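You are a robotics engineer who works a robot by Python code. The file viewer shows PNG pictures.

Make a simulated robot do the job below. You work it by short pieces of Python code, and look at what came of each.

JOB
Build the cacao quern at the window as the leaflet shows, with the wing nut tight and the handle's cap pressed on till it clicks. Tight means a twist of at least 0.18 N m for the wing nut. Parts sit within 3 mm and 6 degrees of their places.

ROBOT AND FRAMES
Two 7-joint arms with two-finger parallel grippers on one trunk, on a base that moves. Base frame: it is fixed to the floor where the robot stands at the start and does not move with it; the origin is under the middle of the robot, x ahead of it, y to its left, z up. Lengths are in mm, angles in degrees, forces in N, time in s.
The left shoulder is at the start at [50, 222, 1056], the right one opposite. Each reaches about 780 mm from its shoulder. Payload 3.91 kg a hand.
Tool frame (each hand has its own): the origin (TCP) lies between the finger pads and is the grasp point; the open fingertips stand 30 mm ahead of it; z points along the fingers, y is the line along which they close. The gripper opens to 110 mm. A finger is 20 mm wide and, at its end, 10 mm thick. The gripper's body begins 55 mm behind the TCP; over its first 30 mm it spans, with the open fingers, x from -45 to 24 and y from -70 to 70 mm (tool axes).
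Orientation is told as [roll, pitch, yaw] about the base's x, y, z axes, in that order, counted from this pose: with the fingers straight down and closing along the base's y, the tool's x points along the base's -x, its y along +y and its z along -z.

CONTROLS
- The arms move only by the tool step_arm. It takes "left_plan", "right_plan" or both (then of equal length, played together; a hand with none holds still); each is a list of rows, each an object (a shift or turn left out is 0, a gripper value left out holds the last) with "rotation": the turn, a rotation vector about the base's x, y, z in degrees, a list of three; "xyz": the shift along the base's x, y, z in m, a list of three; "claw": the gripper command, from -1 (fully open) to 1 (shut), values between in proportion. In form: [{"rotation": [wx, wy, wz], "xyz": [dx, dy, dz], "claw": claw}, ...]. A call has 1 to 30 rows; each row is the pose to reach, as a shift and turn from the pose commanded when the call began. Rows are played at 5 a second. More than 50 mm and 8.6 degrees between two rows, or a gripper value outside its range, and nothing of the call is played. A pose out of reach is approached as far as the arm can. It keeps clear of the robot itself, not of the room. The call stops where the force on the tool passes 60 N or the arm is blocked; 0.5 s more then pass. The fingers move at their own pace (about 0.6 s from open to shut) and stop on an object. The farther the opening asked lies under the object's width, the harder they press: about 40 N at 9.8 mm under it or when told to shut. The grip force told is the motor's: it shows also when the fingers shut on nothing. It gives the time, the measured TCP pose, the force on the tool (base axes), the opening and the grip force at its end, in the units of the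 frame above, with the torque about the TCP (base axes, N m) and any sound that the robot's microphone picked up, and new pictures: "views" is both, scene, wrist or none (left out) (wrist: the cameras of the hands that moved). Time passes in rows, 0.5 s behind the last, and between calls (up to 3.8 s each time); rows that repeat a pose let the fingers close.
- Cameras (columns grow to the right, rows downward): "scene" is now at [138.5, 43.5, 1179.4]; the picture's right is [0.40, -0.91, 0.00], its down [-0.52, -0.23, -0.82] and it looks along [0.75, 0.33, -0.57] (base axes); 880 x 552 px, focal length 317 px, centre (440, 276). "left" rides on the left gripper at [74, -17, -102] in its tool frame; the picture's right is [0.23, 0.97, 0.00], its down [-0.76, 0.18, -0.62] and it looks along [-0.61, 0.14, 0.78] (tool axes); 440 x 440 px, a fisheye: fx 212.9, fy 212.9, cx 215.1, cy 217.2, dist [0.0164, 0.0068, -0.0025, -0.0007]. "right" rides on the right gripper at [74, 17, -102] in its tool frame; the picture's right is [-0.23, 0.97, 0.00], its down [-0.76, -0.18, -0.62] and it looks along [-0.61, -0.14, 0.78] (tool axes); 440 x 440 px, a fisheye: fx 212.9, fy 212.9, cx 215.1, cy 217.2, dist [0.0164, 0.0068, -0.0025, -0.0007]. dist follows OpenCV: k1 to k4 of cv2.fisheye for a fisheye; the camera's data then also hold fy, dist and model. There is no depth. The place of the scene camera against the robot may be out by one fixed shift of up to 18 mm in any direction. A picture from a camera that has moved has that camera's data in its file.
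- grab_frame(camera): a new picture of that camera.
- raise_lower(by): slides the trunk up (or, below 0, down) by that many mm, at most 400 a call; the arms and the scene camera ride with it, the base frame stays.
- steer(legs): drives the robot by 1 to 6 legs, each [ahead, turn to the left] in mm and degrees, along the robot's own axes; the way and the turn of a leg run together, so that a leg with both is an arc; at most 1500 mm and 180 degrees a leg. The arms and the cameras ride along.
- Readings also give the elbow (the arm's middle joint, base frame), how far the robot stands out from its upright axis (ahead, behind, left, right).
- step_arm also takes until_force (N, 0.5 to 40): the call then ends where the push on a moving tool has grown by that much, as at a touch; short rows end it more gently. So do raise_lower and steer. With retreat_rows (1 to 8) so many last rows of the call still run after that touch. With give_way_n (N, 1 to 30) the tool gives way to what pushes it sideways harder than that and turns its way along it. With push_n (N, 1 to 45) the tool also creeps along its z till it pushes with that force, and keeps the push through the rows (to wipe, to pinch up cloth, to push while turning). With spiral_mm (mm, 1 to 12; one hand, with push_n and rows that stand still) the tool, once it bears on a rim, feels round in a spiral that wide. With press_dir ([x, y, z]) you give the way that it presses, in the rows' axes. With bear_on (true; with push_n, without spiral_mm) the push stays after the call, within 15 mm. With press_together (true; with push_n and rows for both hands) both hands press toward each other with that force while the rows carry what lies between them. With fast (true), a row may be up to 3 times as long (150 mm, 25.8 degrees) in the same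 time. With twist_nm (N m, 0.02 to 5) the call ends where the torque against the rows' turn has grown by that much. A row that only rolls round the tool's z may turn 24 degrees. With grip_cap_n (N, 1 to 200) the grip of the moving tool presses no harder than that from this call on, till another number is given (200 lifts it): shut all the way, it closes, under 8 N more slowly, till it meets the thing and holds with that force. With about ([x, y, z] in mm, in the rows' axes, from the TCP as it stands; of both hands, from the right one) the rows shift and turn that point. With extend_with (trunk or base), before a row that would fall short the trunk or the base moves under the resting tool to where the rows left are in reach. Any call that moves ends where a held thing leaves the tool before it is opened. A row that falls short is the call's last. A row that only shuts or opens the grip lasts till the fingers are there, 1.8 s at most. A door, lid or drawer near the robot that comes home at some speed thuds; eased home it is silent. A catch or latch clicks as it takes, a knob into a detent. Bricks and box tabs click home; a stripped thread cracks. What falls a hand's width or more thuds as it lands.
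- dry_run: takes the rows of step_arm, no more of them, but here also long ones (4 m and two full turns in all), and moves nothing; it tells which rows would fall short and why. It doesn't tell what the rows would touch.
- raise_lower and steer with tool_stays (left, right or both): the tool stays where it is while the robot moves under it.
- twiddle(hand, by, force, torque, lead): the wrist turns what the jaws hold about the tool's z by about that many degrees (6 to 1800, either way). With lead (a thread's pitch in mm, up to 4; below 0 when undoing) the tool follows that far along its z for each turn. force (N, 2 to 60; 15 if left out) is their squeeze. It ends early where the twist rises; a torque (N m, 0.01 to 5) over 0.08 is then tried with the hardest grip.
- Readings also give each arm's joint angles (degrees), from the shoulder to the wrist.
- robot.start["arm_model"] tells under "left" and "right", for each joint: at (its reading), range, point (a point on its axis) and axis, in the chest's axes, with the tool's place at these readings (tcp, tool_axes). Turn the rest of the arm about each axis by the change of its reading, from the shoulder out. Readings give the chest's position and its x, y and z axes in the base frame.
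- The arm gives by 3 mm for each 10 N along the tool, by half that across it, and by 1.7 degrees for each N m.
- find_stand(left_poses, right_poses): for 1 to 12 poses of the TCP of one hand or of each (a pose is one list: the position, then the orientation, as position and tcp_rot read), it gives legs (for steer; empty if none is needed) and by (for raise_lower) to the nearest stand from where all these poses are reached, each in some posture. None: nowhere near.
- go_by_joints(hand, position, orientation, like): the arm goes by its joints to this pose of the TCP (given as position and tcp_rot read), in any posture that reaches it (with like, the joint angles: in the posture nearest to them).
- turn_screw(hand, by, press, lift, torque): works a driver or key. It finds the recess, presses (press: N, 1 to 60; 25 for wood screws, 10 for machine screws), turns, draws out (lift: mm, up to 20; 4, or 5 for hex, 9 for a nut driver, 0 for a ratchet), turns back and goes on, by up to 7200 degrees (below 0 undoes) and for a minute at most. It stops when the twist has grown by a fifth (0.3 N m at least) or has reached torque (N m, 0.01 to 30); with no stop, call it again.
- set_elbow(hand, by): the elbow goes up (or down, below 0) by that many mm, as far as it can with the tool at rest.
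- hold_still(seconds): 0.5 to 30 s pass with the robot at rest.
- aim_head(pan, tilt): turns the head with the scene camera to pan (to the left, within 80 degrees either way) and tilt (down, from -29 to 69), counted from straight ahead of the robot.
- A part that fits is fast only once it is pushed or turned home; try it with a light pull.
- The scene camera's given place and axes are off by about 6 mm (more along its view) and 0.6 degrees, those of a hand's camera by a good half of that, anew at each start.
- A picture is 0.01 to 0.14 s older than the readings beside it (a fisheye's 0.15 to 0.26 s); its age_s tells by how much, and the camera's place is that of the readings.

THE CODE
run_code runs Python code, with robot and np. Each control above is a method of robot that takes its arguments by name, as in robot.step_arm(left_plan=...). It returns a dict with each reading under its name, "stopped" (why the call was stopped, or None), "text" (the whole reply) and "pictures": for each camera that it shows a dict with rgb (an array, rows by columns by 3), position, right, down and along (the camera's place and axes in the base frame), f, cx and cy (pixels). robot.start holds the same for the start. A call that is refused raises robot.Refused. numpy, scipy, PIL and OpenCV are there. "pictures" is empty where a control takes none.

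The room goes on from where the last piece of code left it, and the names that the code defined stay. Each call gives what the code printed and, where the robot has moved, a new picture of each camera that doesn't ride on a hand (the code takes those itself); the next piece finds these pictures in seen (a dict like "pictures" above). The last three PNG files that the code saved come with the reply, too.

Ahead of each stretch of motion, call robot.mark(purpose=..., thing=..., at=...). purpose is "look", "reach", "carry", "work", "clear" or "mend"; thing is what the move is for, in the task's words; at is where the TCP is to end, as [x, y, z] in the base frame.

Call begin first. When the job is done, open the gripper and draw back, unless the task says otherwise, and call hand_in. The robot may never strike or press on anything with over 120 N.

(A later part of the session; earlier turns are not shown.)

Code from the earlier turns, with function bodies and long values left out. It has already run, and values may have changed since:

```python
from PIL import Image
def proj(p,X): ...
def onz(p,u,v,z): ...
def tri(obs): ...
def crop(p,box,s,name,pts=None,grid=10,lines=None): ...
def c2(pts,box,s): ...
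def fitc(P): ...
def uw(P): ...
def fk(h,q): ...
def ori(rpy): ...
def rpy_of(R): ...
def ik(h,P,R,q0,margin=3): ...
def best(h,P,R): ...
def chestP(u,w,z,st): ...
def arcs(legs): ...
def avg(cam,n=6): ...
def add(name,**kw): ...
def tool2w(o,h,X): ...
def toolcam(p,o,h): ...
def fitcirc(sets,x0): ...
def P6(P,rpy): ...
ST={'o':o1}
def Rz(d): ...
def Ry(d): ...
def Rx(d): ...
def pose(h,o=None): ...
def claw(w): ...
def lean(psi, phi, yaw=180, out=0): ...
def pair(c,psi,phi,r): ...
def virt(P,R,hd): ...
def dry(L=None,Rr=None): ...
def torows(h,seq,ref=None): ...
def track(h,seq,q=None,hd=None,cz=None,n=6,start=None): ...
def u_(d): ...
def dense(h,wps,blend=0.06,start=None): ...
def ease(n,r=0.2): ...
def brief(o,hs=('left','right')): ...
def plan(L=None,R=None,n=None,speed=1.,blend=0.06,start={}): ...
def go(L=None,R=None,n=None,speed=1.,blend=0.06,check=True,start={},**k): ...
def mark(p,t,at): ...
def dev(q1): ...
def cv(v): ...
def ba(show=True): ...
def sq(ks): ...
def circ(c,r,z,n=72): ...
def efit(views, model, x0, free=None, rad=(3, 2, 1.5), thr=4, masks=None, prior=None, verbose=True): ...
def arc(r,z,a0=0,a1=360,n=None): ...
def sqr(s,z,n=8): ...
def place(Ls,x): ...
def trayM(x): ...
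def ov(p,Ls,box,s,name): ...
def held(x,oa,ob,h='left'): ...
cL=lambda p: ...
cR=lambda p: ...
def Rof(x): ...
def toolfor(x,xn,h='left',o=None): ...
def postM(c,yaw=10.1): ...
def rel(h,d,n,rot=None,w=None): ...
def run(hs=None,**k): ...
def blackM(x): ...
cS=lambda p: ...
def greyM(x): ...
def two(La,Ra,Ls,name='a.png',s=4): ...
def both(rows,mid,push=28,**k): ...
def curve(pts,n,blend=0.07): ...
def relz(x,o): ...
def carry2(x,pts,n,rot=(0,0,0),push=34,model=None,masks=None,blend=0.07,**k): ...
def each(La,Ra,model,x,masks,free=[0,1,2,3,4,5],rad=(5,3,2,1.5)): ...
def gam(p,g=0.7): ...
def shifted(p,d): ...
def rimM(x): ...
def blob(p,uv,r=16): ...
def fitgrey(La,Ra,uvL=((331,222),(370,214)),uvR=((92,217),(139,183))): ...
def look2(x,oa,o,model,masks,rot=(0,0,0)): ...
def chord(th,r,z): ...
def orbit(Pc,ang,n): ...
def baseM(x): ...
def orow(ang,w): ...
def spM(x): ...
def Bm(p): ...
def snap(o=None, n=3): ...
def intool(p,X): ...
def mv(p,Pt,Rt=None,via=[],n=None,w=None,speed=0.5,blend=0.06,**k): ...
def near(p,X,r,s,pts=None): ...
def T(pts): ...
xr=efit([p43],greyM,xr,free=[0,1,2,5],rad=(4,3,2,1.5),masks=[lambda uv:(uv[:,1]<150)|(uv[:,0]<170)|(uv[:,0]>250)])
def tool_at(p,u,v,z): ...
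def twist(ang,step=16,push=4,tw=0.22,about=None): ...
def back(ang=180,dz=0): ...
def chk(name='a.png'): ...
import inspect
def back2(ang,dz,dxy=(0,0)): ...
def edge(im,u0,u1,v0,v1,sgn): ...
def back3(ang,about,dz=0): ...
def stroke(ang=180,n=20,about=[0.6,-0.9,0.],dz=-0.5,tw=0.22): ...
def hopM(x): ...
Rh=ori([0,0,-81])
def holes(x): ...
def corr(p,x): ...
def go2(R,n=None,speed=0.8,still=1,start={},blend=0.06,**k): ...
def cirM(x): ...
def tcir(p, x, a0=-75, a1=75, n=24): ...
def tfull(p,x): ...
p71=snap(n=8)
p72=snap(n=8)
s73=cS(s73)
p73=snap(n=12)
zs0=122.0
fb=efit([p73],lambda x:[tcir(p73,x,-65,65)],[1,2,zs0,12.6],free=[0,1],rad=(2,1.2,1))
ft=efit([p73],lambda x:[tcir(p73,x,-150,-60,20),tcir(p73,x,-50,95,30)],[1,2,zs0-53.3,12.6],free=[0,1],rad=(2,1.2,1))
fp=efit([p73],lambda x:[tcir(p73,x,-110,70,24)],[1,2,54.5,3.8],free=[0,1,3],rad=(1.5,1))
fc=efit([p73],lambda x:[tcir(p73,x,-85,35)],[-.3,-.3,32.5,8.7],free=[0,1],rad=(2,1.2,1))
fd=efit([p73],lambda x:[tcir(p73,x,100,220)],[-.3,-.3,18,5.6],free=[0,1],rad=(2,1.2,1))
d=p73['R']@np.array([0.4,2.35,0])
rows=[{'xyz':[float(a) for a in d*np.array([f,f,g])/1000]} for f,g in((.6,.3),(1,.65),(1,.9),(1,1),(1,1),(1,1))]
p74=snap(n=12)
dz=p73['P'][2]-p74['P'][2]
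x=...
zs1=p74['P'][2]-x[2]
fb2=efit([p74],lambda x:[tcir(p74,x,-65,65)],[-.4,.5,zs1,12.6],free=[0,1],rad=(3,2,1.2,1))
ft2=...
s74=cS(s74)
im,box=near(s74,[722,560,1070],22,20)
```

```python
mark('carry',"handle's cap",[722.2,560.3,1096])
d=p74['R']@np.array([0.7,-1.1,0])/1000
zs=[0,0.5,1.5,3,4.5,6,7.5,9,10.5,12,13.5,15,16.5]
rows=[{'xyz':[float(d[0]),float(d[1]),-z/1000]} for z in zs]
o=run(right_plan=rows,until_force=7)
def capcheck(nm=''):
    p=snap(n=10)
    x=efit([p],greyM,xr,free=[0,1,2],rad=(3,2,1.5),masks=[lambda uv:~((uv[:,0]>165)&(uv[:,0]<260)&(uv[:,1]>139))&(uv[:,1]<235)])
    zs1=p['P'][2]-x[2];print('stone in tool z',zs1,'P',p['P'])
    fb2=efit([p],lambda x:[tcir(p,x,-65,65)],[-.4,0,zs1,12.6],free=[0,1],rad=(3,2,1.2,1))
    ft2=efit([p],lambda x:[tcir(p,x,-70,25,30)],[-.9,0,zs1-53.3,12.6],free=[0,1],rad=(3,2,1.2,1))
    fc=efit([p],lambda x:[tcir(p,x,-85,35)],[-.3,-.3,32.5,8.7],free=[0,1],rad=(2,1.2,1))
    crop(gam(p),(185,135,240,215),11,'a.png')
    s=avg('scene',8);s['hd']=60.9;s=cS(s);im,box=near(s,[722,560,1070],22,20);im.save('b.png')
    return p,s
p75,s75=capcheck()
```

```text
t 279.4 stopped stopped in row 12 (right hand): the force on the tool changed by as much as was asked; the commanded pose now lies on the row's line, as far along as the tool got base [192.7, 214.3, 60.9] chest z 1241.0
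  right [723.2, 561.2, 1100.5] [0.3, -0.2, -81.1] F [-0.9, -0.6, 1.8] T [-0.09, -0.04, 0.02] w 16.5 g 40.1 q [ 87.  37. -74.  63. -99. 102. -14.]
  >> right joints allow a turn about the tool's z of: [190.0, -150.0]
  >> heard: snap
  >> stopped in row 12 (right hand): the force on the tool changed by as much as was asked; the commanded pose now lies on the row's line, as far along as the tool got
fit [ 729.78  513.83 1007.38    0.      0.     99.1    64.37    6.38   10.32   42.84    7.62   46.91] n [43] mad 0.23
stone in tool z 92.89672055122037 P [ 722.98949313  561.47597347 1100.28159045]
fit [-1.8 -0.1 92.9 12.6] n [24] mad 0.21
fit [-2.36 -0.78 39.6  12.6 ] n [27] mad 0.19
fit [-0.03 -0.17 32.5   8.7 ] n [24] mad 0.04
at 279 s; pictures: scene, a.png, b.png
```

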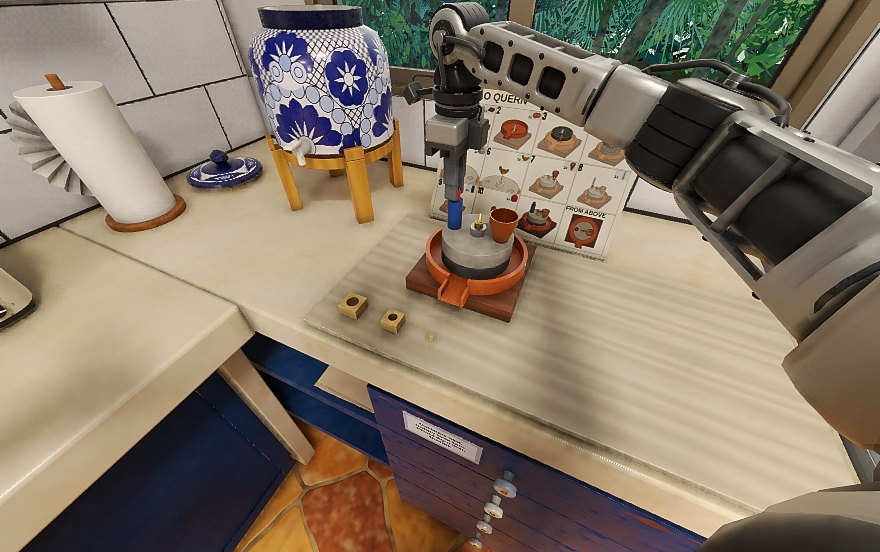

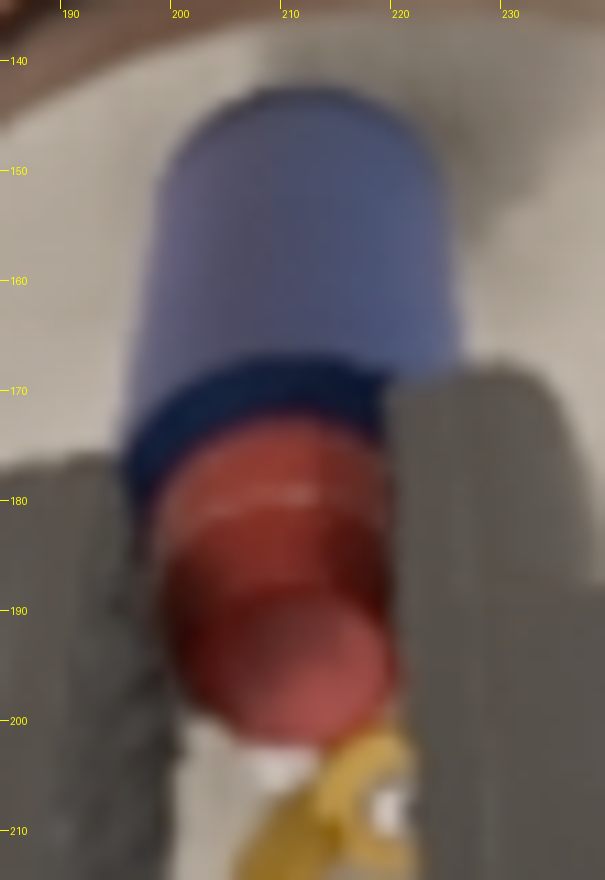

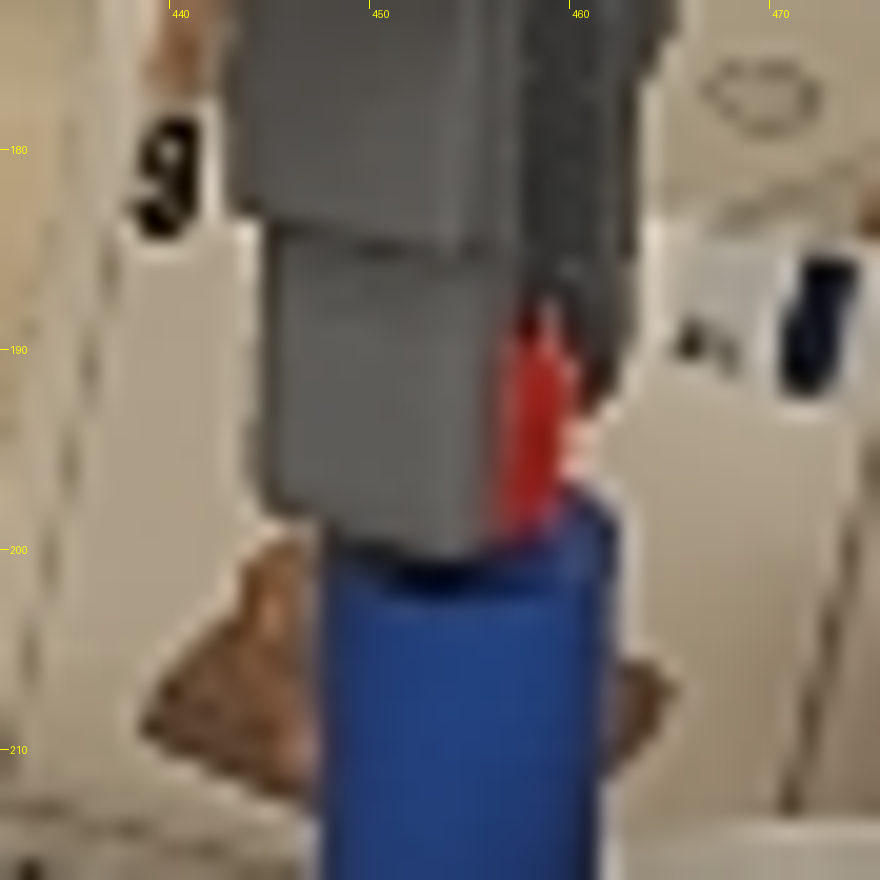

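```python
mark('work',"handle's cap",[723.2,560,1099])
d=p75['R']@np.array([-1.2,0,0])/1000
zs=[0.5,1.5,3,4.5,6,7.5,9,10.5,12,13.5,15]
rows=[{'xyz':[float(d[0]),float(d[1]),-z/1000]} for z in zs]
o=run(right_plan=rows,until_force=18)
p76,s76=capcheck()
```

```text
t 281.9 stopped stopped in row 10 (right hand): the force on the tool changed by as much as was asked; the commanded pose now lies on the row's line, as far along as the tool got base [192.7, 214.3, 60.9] chest z 1240.9
  right [724.6, 561.5, 1100.8] [0.0, 0.4, -81.0] F [-0.4, 0.0, 2.2] T [-0.02, 0.01, -0.02] w 16.5 g 40.1 q [ 87.  38. -74.  63. -98. 101. -14.]
  >> right joints allow a turn about the tool's z of: [190.0, -150.0]
  >> stopped in row 10 (right hand): the force on the tool changed by as much as was asked; the commanded pose now lies on the row's line, as far along as the tool got
fit [ 729.77  514.39 1007.67    0.      0.     99.1    64.37    6.38   10.32   42.84    7.62   46.91] n [43] mad 0.23
stone in tool z 93.04374589005545 P [ 723.53804498  561.12750848 1100.71091016]
fit [-1.5   0.11 93.04 12.6 ] n [24] mad 0.04
fit [-1.71 -0.45 39.74 12.6 ] n [28] mad 0.23
fit [-0.18 -0.3  32.5   8.7 ] n [24] mad 0.03
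at 282 s; pictures: scene, a.png, b.png
```

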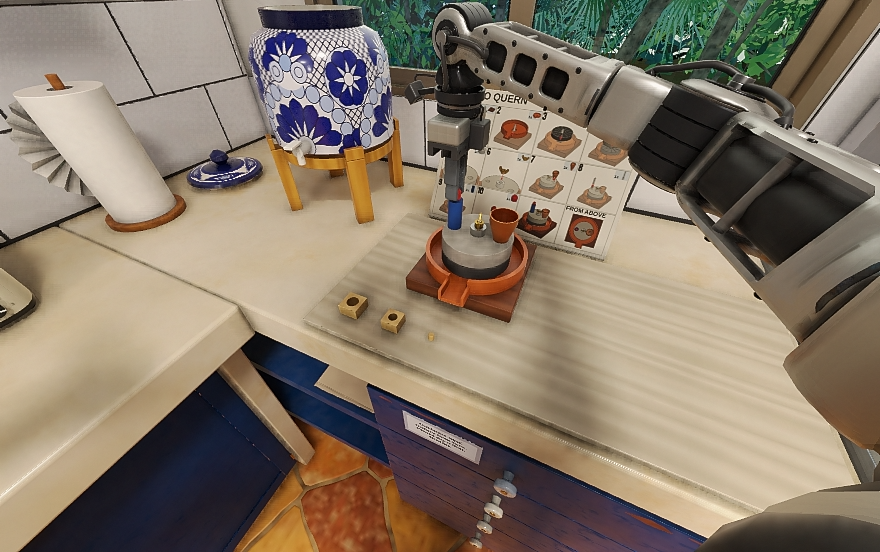

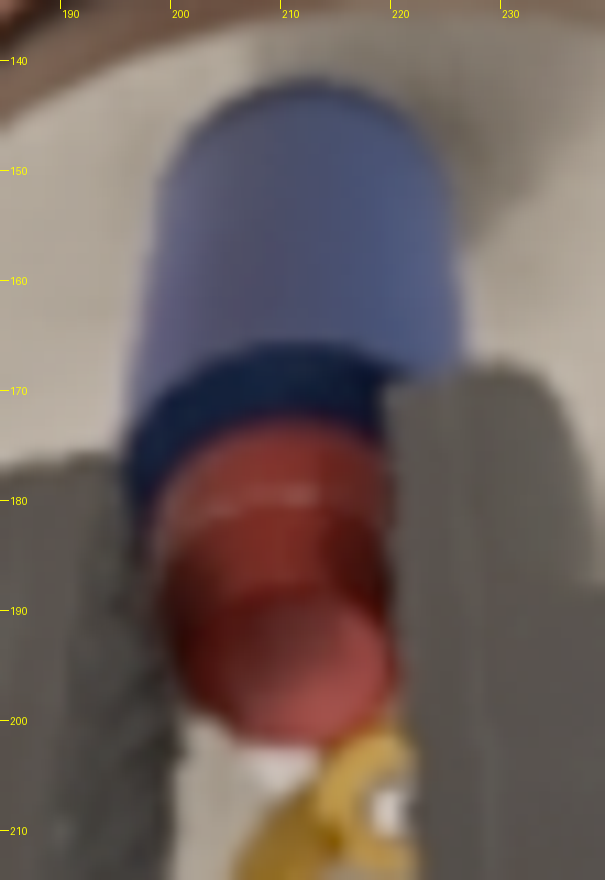

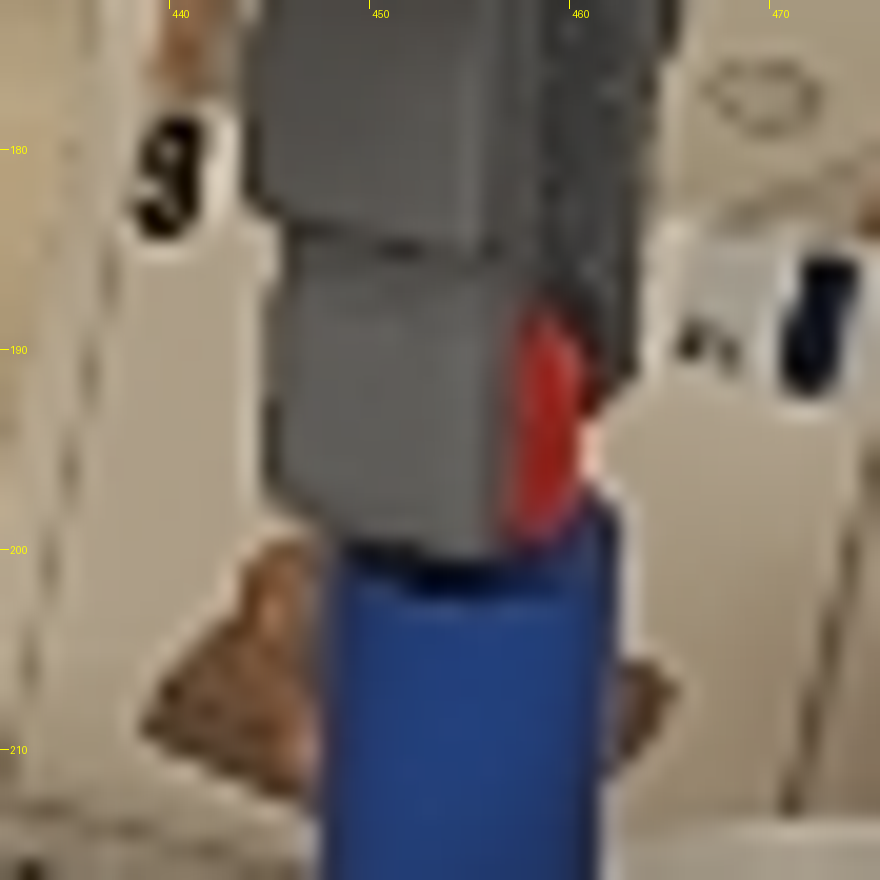

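```python
mark('clear',"handle's cap",[723.8,561.2,1140])
o=run(right_plan=[{'claw':claw(50)},{'xyz':[0,0,0.014]},{'xyz':[0,0,0.032]},{'xyz':[0,0,0.04]}]);ST['w_right']=50
p77=snap(n=10)
Image.fromarray(gam(p77)['rgb']).crop((100,80,330,270)).resize((1150,950),Image.BICUBIC).save('a.png')
s77=avg('scene',10);s77['hd']=60.9;s77=cS(s77);im,box=near(s77,[722,560,1055],30,15);im.save('b.png')
```

```text
t 283.4 stopped None base [192.7, 214.3, 60.9] chest z 1241.1
  right [722.3, 559.5, 1139.0] [0.1, 0.1, -81.1] F [0.0, 0.5, 0.3] T [0.01, 0.01, 0.01] w 50.4 g 0.0 q [ 91.  37. -73.  62. -98. 106. -14.]
  >> right joints allow a turn about the tool's z of: [190.0, -150.0]
at 283 s; pictures: scene, a.png, b.png
```

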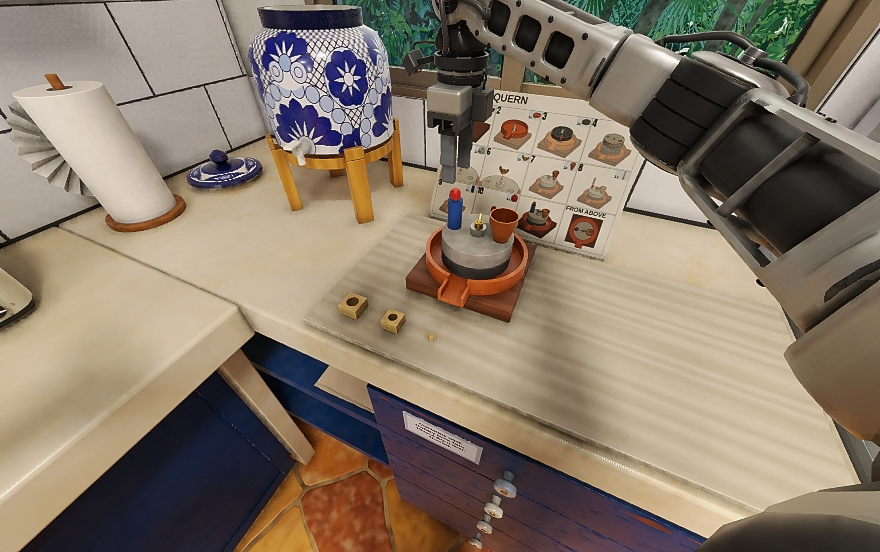

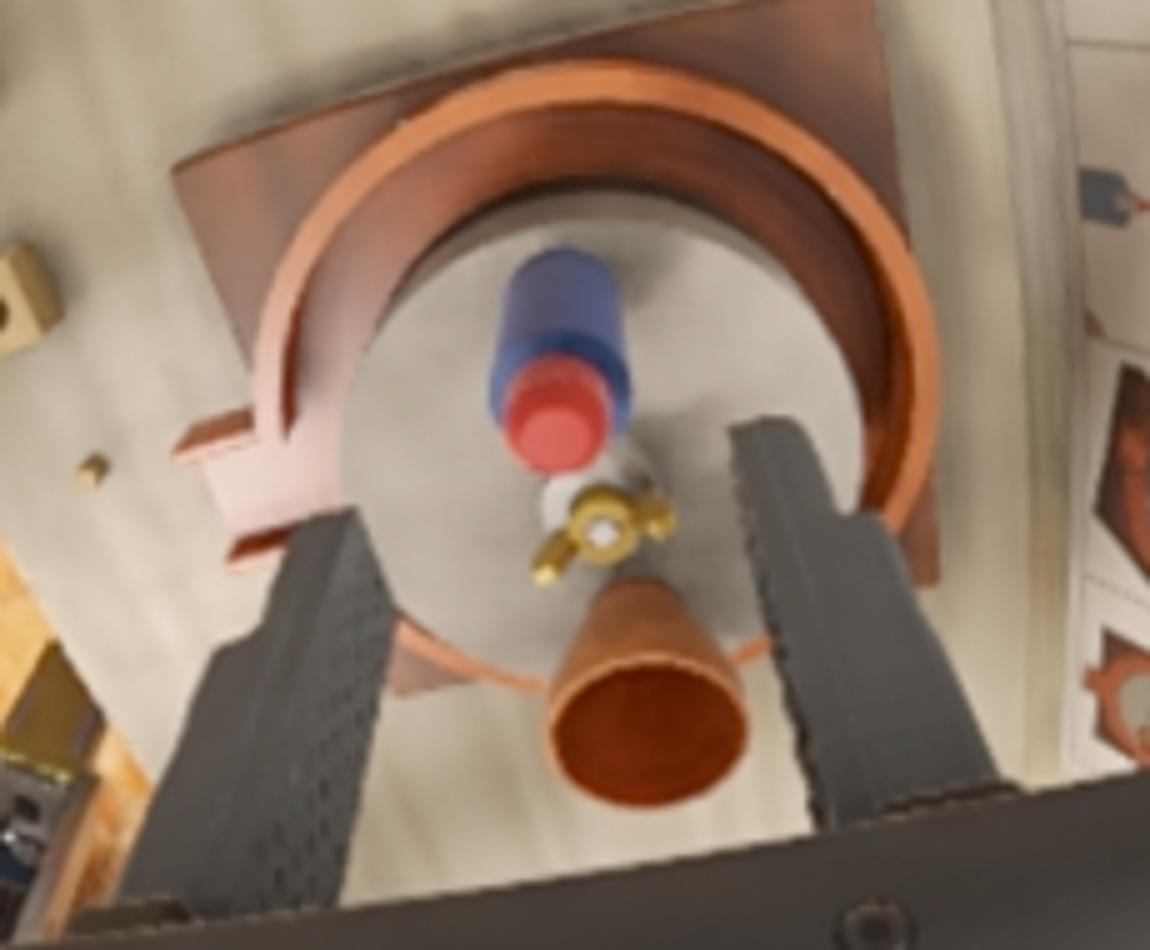

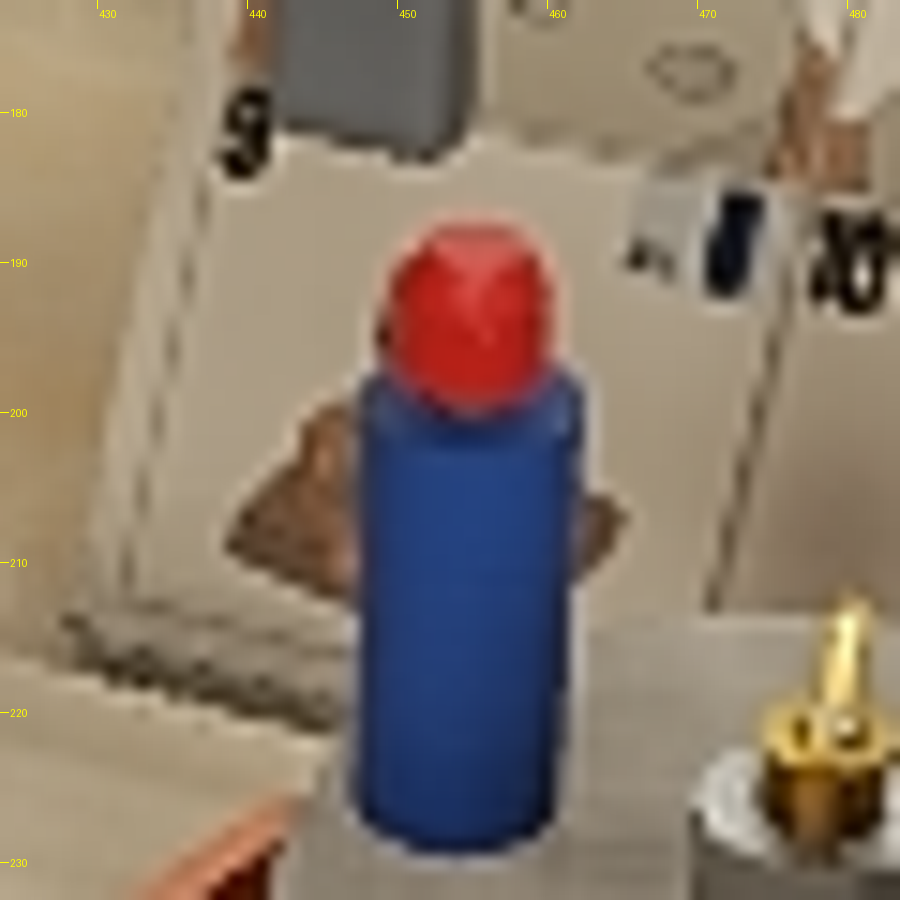

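```python
mark('clear','cacao quern',[600,400,1150])
o=go2([(np.array([680,520,1155.]),Rh,60),(np.array([600,400,1150.]),Rh,70)],speed=0.7,still=1)
p78=snap(n=10);s78=avg('scene',12);s78['hd']=60.9;s78=cS(s78)
crop(s78,(395,175,545,325),7,'a.png')
Image.fromarray(gam(p78)['rgb']).resize((880,880),Image.BICUBIC).save('b.png')
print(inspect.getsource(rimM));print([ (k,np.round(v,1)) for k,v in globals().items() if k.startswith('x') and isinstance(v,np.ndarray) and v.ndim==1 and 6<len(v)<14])
```

```text
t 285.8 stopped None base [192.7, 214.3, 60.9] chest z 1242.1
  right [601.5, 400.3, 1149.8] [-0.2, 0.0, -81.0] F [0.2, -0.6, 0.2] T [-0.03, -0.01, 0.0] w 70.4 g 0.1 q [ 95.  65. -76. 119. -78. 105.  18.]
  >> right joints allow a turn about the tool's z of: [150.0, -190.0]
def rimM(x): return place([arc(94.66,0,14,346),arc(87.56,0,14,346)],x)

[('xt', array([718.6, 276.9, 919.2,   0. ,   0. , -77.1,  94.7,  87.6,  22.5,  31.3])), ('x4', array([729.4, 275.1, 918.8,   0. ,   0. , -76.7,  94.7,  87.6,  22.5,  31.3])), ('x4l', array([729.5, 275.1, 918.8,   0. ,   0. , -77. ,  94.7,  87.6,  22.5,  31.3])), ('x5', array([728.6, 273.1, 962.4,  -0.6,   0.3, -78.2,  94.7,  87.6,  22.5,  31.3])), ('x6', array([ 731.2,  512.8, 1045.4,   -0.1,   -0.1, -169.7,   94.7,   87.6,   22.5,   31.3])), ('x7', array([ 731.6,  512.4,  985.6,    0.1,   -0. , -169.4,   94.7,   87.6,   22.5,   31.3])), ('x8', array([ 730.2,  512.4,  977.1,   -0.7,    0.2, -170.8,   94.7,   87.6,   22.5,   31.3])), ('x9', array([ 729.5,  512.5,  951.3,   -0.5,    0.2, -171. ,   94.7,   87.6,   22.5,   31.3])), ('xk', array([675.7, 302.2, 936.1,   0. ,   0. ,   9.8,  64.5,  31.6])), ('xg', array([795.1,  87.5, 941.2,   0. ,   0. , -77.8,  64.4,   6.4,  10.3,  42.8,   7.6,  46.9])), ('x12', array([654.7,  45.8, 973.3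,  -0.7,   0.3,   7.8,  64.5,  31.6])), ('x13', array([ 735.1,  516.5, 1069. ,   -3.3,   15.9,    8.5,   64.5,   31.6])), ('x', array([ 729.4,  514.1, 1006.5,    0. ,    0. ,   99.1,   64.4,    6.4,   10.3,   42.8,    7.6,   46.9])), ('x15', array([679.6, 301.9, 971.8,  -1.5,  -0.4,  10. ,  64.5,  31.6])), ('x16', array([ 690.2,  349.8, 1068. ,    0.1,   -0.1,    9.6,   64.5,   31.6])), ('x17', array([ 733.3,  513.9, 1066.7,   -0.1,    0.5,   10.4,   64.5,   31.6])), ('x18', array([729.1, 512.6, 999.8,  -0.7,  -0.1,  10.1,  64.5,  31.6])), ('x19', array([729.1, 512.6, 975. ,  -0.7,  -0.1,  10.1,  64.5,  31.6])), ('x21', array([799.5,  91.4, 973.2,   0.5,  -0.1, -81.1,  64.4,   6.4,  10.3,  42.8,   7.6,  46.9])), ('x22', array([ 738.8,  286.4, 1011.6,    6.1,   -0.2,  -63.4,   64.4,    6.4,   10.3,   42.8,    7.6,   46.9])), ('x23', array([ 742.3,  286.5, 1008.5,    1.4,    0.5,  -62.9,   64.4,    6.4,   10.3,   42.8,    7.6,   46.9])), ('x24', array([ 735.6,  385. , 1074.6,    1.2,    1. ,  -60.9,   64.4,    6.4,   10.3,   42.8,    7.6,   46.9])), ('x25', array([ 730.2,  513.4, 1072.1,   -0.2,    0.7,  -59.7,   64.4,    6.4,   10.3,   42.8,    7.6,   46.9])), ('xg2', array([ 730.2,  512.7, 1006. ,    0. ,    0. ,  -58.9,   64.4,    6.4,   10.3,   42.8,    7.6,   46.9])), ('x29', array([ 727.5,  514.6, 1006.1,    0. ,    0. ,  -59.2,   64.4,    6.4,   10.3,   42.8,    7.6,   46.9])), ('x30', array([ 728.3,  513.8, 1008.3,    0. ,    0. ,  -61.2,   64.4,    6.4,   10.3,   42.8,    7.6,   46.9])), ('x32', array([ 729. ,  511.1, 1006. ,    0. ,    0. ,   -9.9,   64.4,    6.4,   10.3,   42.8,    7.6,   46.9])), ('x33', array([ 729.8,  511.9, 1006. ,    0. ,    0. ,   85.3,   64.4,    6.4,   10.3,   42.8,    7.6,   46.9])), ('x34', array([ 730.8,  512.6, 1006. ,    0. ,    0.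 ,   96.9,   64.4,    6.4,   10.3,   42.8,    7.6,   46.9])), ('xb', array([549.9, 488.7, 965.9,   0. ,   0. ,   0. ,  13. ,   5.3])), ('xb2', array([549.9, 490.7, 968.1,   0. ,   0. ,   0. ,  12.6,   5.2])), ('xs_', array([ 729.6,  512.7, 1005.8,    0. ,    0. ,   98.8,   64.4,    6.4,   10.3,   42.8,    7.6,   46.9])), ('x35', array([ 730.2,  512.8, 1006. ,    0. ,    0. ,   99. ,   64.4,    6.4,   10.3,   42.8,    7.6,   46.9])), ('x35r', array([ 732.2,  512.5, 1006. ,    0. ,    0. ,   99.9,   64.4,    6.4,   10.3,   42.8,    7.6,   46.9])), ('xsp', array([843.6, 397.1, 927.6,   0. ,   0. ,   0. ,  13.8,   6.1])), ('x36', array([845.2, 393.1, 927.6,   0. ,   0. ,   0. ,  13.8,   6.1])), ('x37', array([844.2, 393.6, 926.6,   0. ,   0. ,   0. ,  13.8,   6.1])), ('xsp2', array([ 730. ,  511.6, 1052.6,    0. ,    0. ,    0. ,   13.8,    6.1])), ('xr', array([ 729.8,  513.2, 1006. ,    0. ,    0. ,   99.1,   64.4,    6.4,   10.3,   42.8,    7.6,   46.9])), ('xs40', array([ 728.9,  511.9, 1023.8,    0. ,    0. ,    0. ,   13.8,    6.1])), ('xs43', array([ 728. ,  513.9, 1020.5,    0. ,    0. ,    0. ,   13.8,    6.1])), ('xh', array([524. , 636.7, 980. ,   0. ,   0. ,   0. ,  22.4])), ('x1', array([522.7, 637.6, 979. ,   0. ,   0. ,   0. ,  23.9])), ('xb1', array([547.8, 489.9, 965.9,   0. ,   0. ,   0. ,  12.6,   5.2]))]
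at 286 s; pictures: scene, a.png, b.png
```

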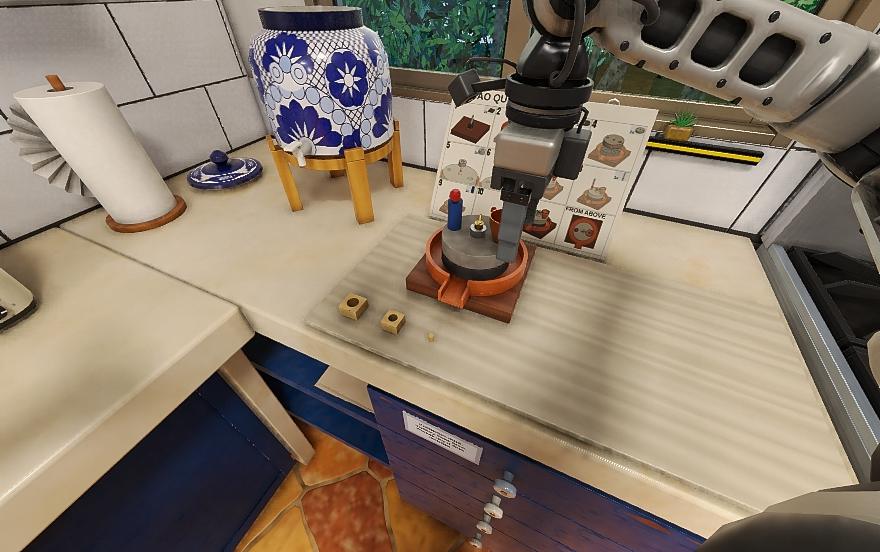

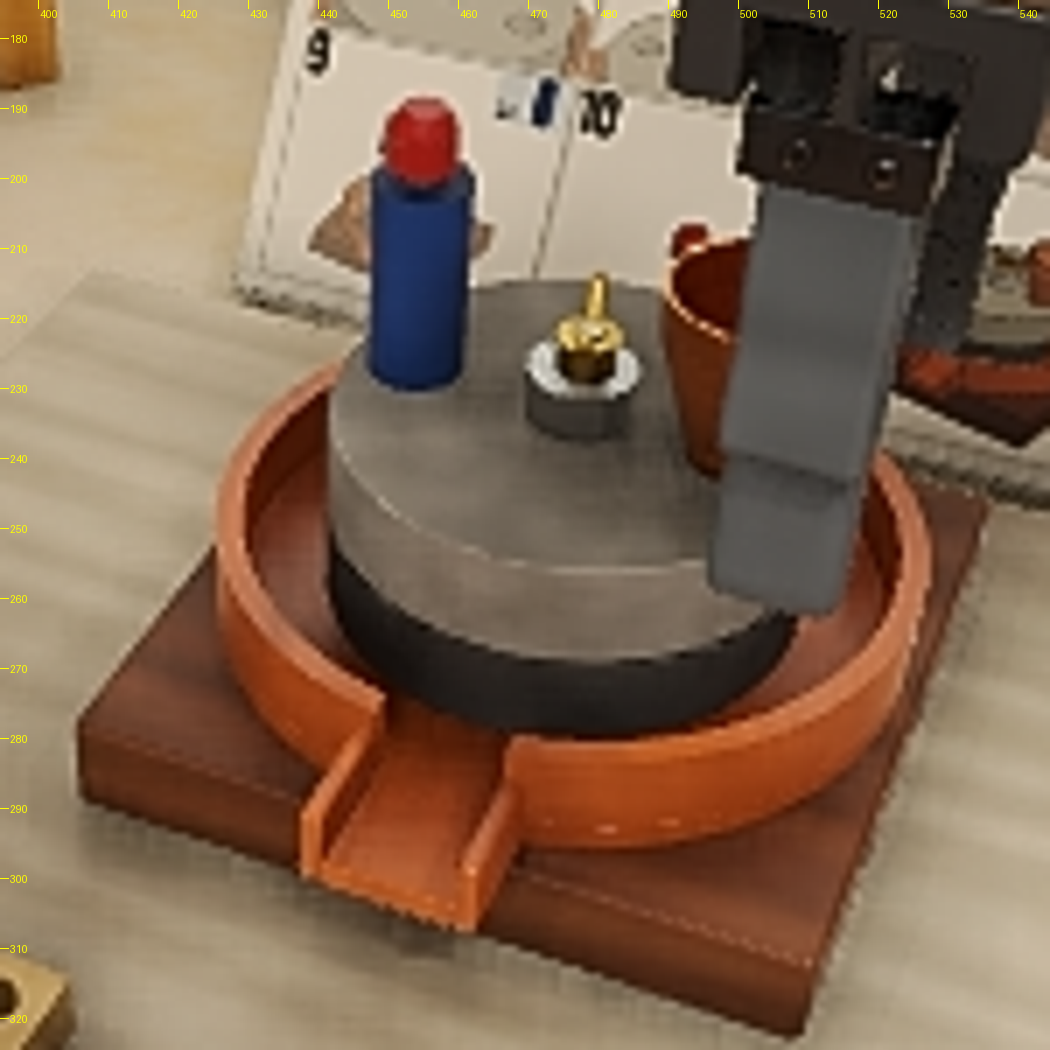

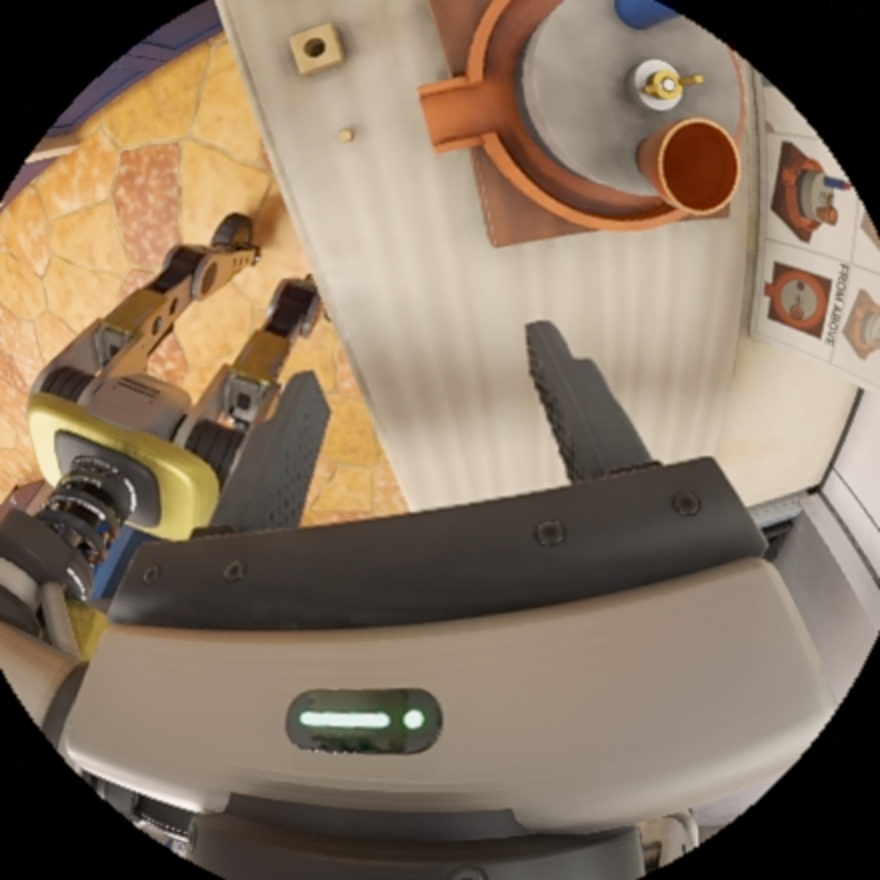

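```python
xhf=efit([p77,s77,p78],hopM,[736.5,470.7,1053.5,0,0,0,22.4],free=[0,1,2,3,4],rad=(3,2,1.5,1))
xrf=efit([s77,p77],lambda x:place([arc(64.37,0)],x),xr,free=[0,1,2],rad=(2,1.5,1))
xtf=efit([s77,p77,p78],rimM,[729.7,512.6,973.5,0,0,-170],free=[0,1,2,3,4],rad=(2,1.5,1))
cap=tri([(p77,211.2,167.2),(s77,455.3,188.8)]);print('cap top',cap)
slb=efit([p77],lambda x:[arc(12.6,0,30,170,24)+x[:3]],[723,560,1006.5],free=[0,1],rad=(3,2,1))
c=xrf[:2];ang=lambda P:np.degrees(np.arctan2(P[1]-c[1],P[0]-c[0])).round(1)
print('handle dir',ang(cap[0]),ang(slb),'r',np.linalg.norm(cap[0][:2]-c).round(1),'hopper dir',ang(xhf)+180,'r',np.linalg.norm(xhf[:2]-c).round(1))
a=onz(s77,437.8,289.5,962);b=onz(s77,461.5,296.5,962);print('spout',a.round(1),b.round(1),ang((a+b)/2))
a=onz(p78,209.5,43.5,962);b=onz(p78,217,76,962);print('spout',a.round(1),b.round(1),ang((a+b)/2))
A=onz(s77,405.5,276.7,943.5);B=onz(s77,510,311.3,943.5);print('base front',A.round(1),B.round(1),np.degrees(np.arctan2(A[1]-B[1],A[0]-B[0])).round(1))
crop(s77,(395,175,545,325),7,'a.png')
crop(gam(p78),(372,50,435,180),8,'b.png')
```

```text
fit [ 736.98  471.64 1054.93    0.56    1.77    0.     22.4 ] n [37, 35, 34] mad 0.2
fit [ 729.65  513.7  1005.73    0.      0.     99.1    64.37    6.38   10.32   42.84    7.62   46.91] n [48, 63] mad 0.24
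fit [ 729.66  513.25  972.84   -0.18    0.14 -170.  ] n [121, 116, 68] mad 0.25
cap top (array([ 723.5,  559.9, 1080.2]), [array([0.4, 0.5]), array([-0.3,  0.1])])
fit [ 723.54  560.26 1006.5 ] n [24] mad 0.03
handle dir 97.6 97.5 r 46.6 hopper dir 99.9 r 42.7
spout [607.3 514.2 962. ] [616.2 473.5 962. ] -170.4
spout [605.7 513.  962. ] [611.7 469.8 962. ] -169.5
base front [615.4 591.2 943.5] [648.7 399.5 943.5] 99.9
at 286 s; pictures: a.png, b.png
```

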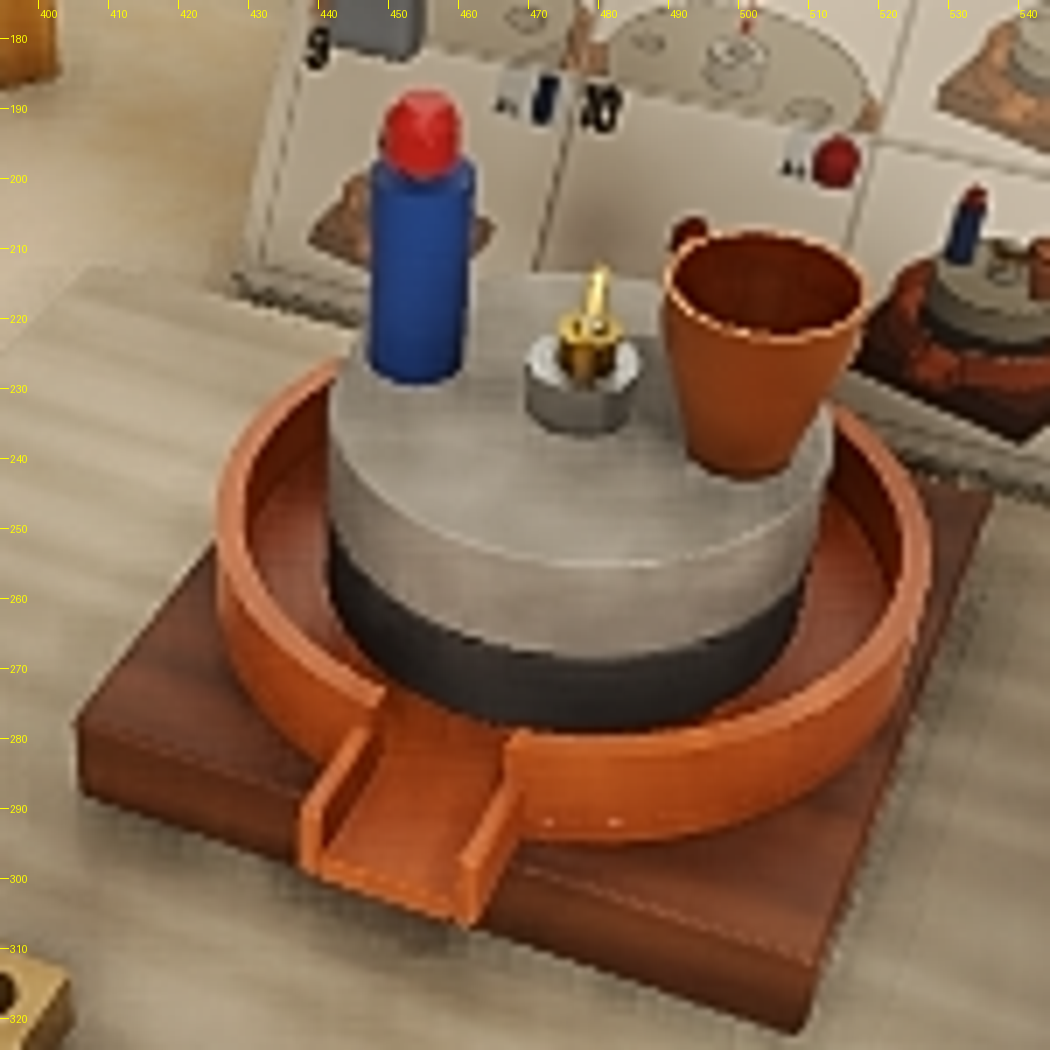

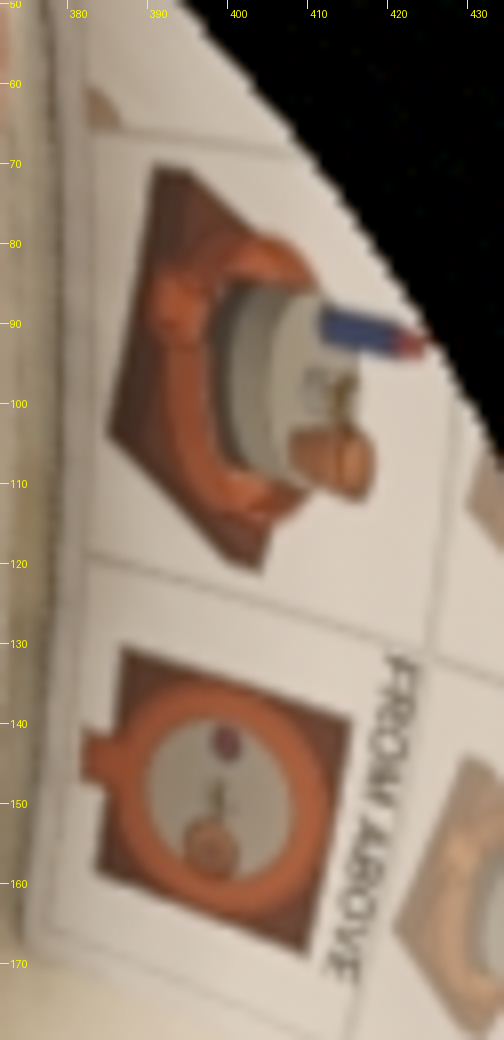

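Request:
hand_in()

```text
Handed in.
```

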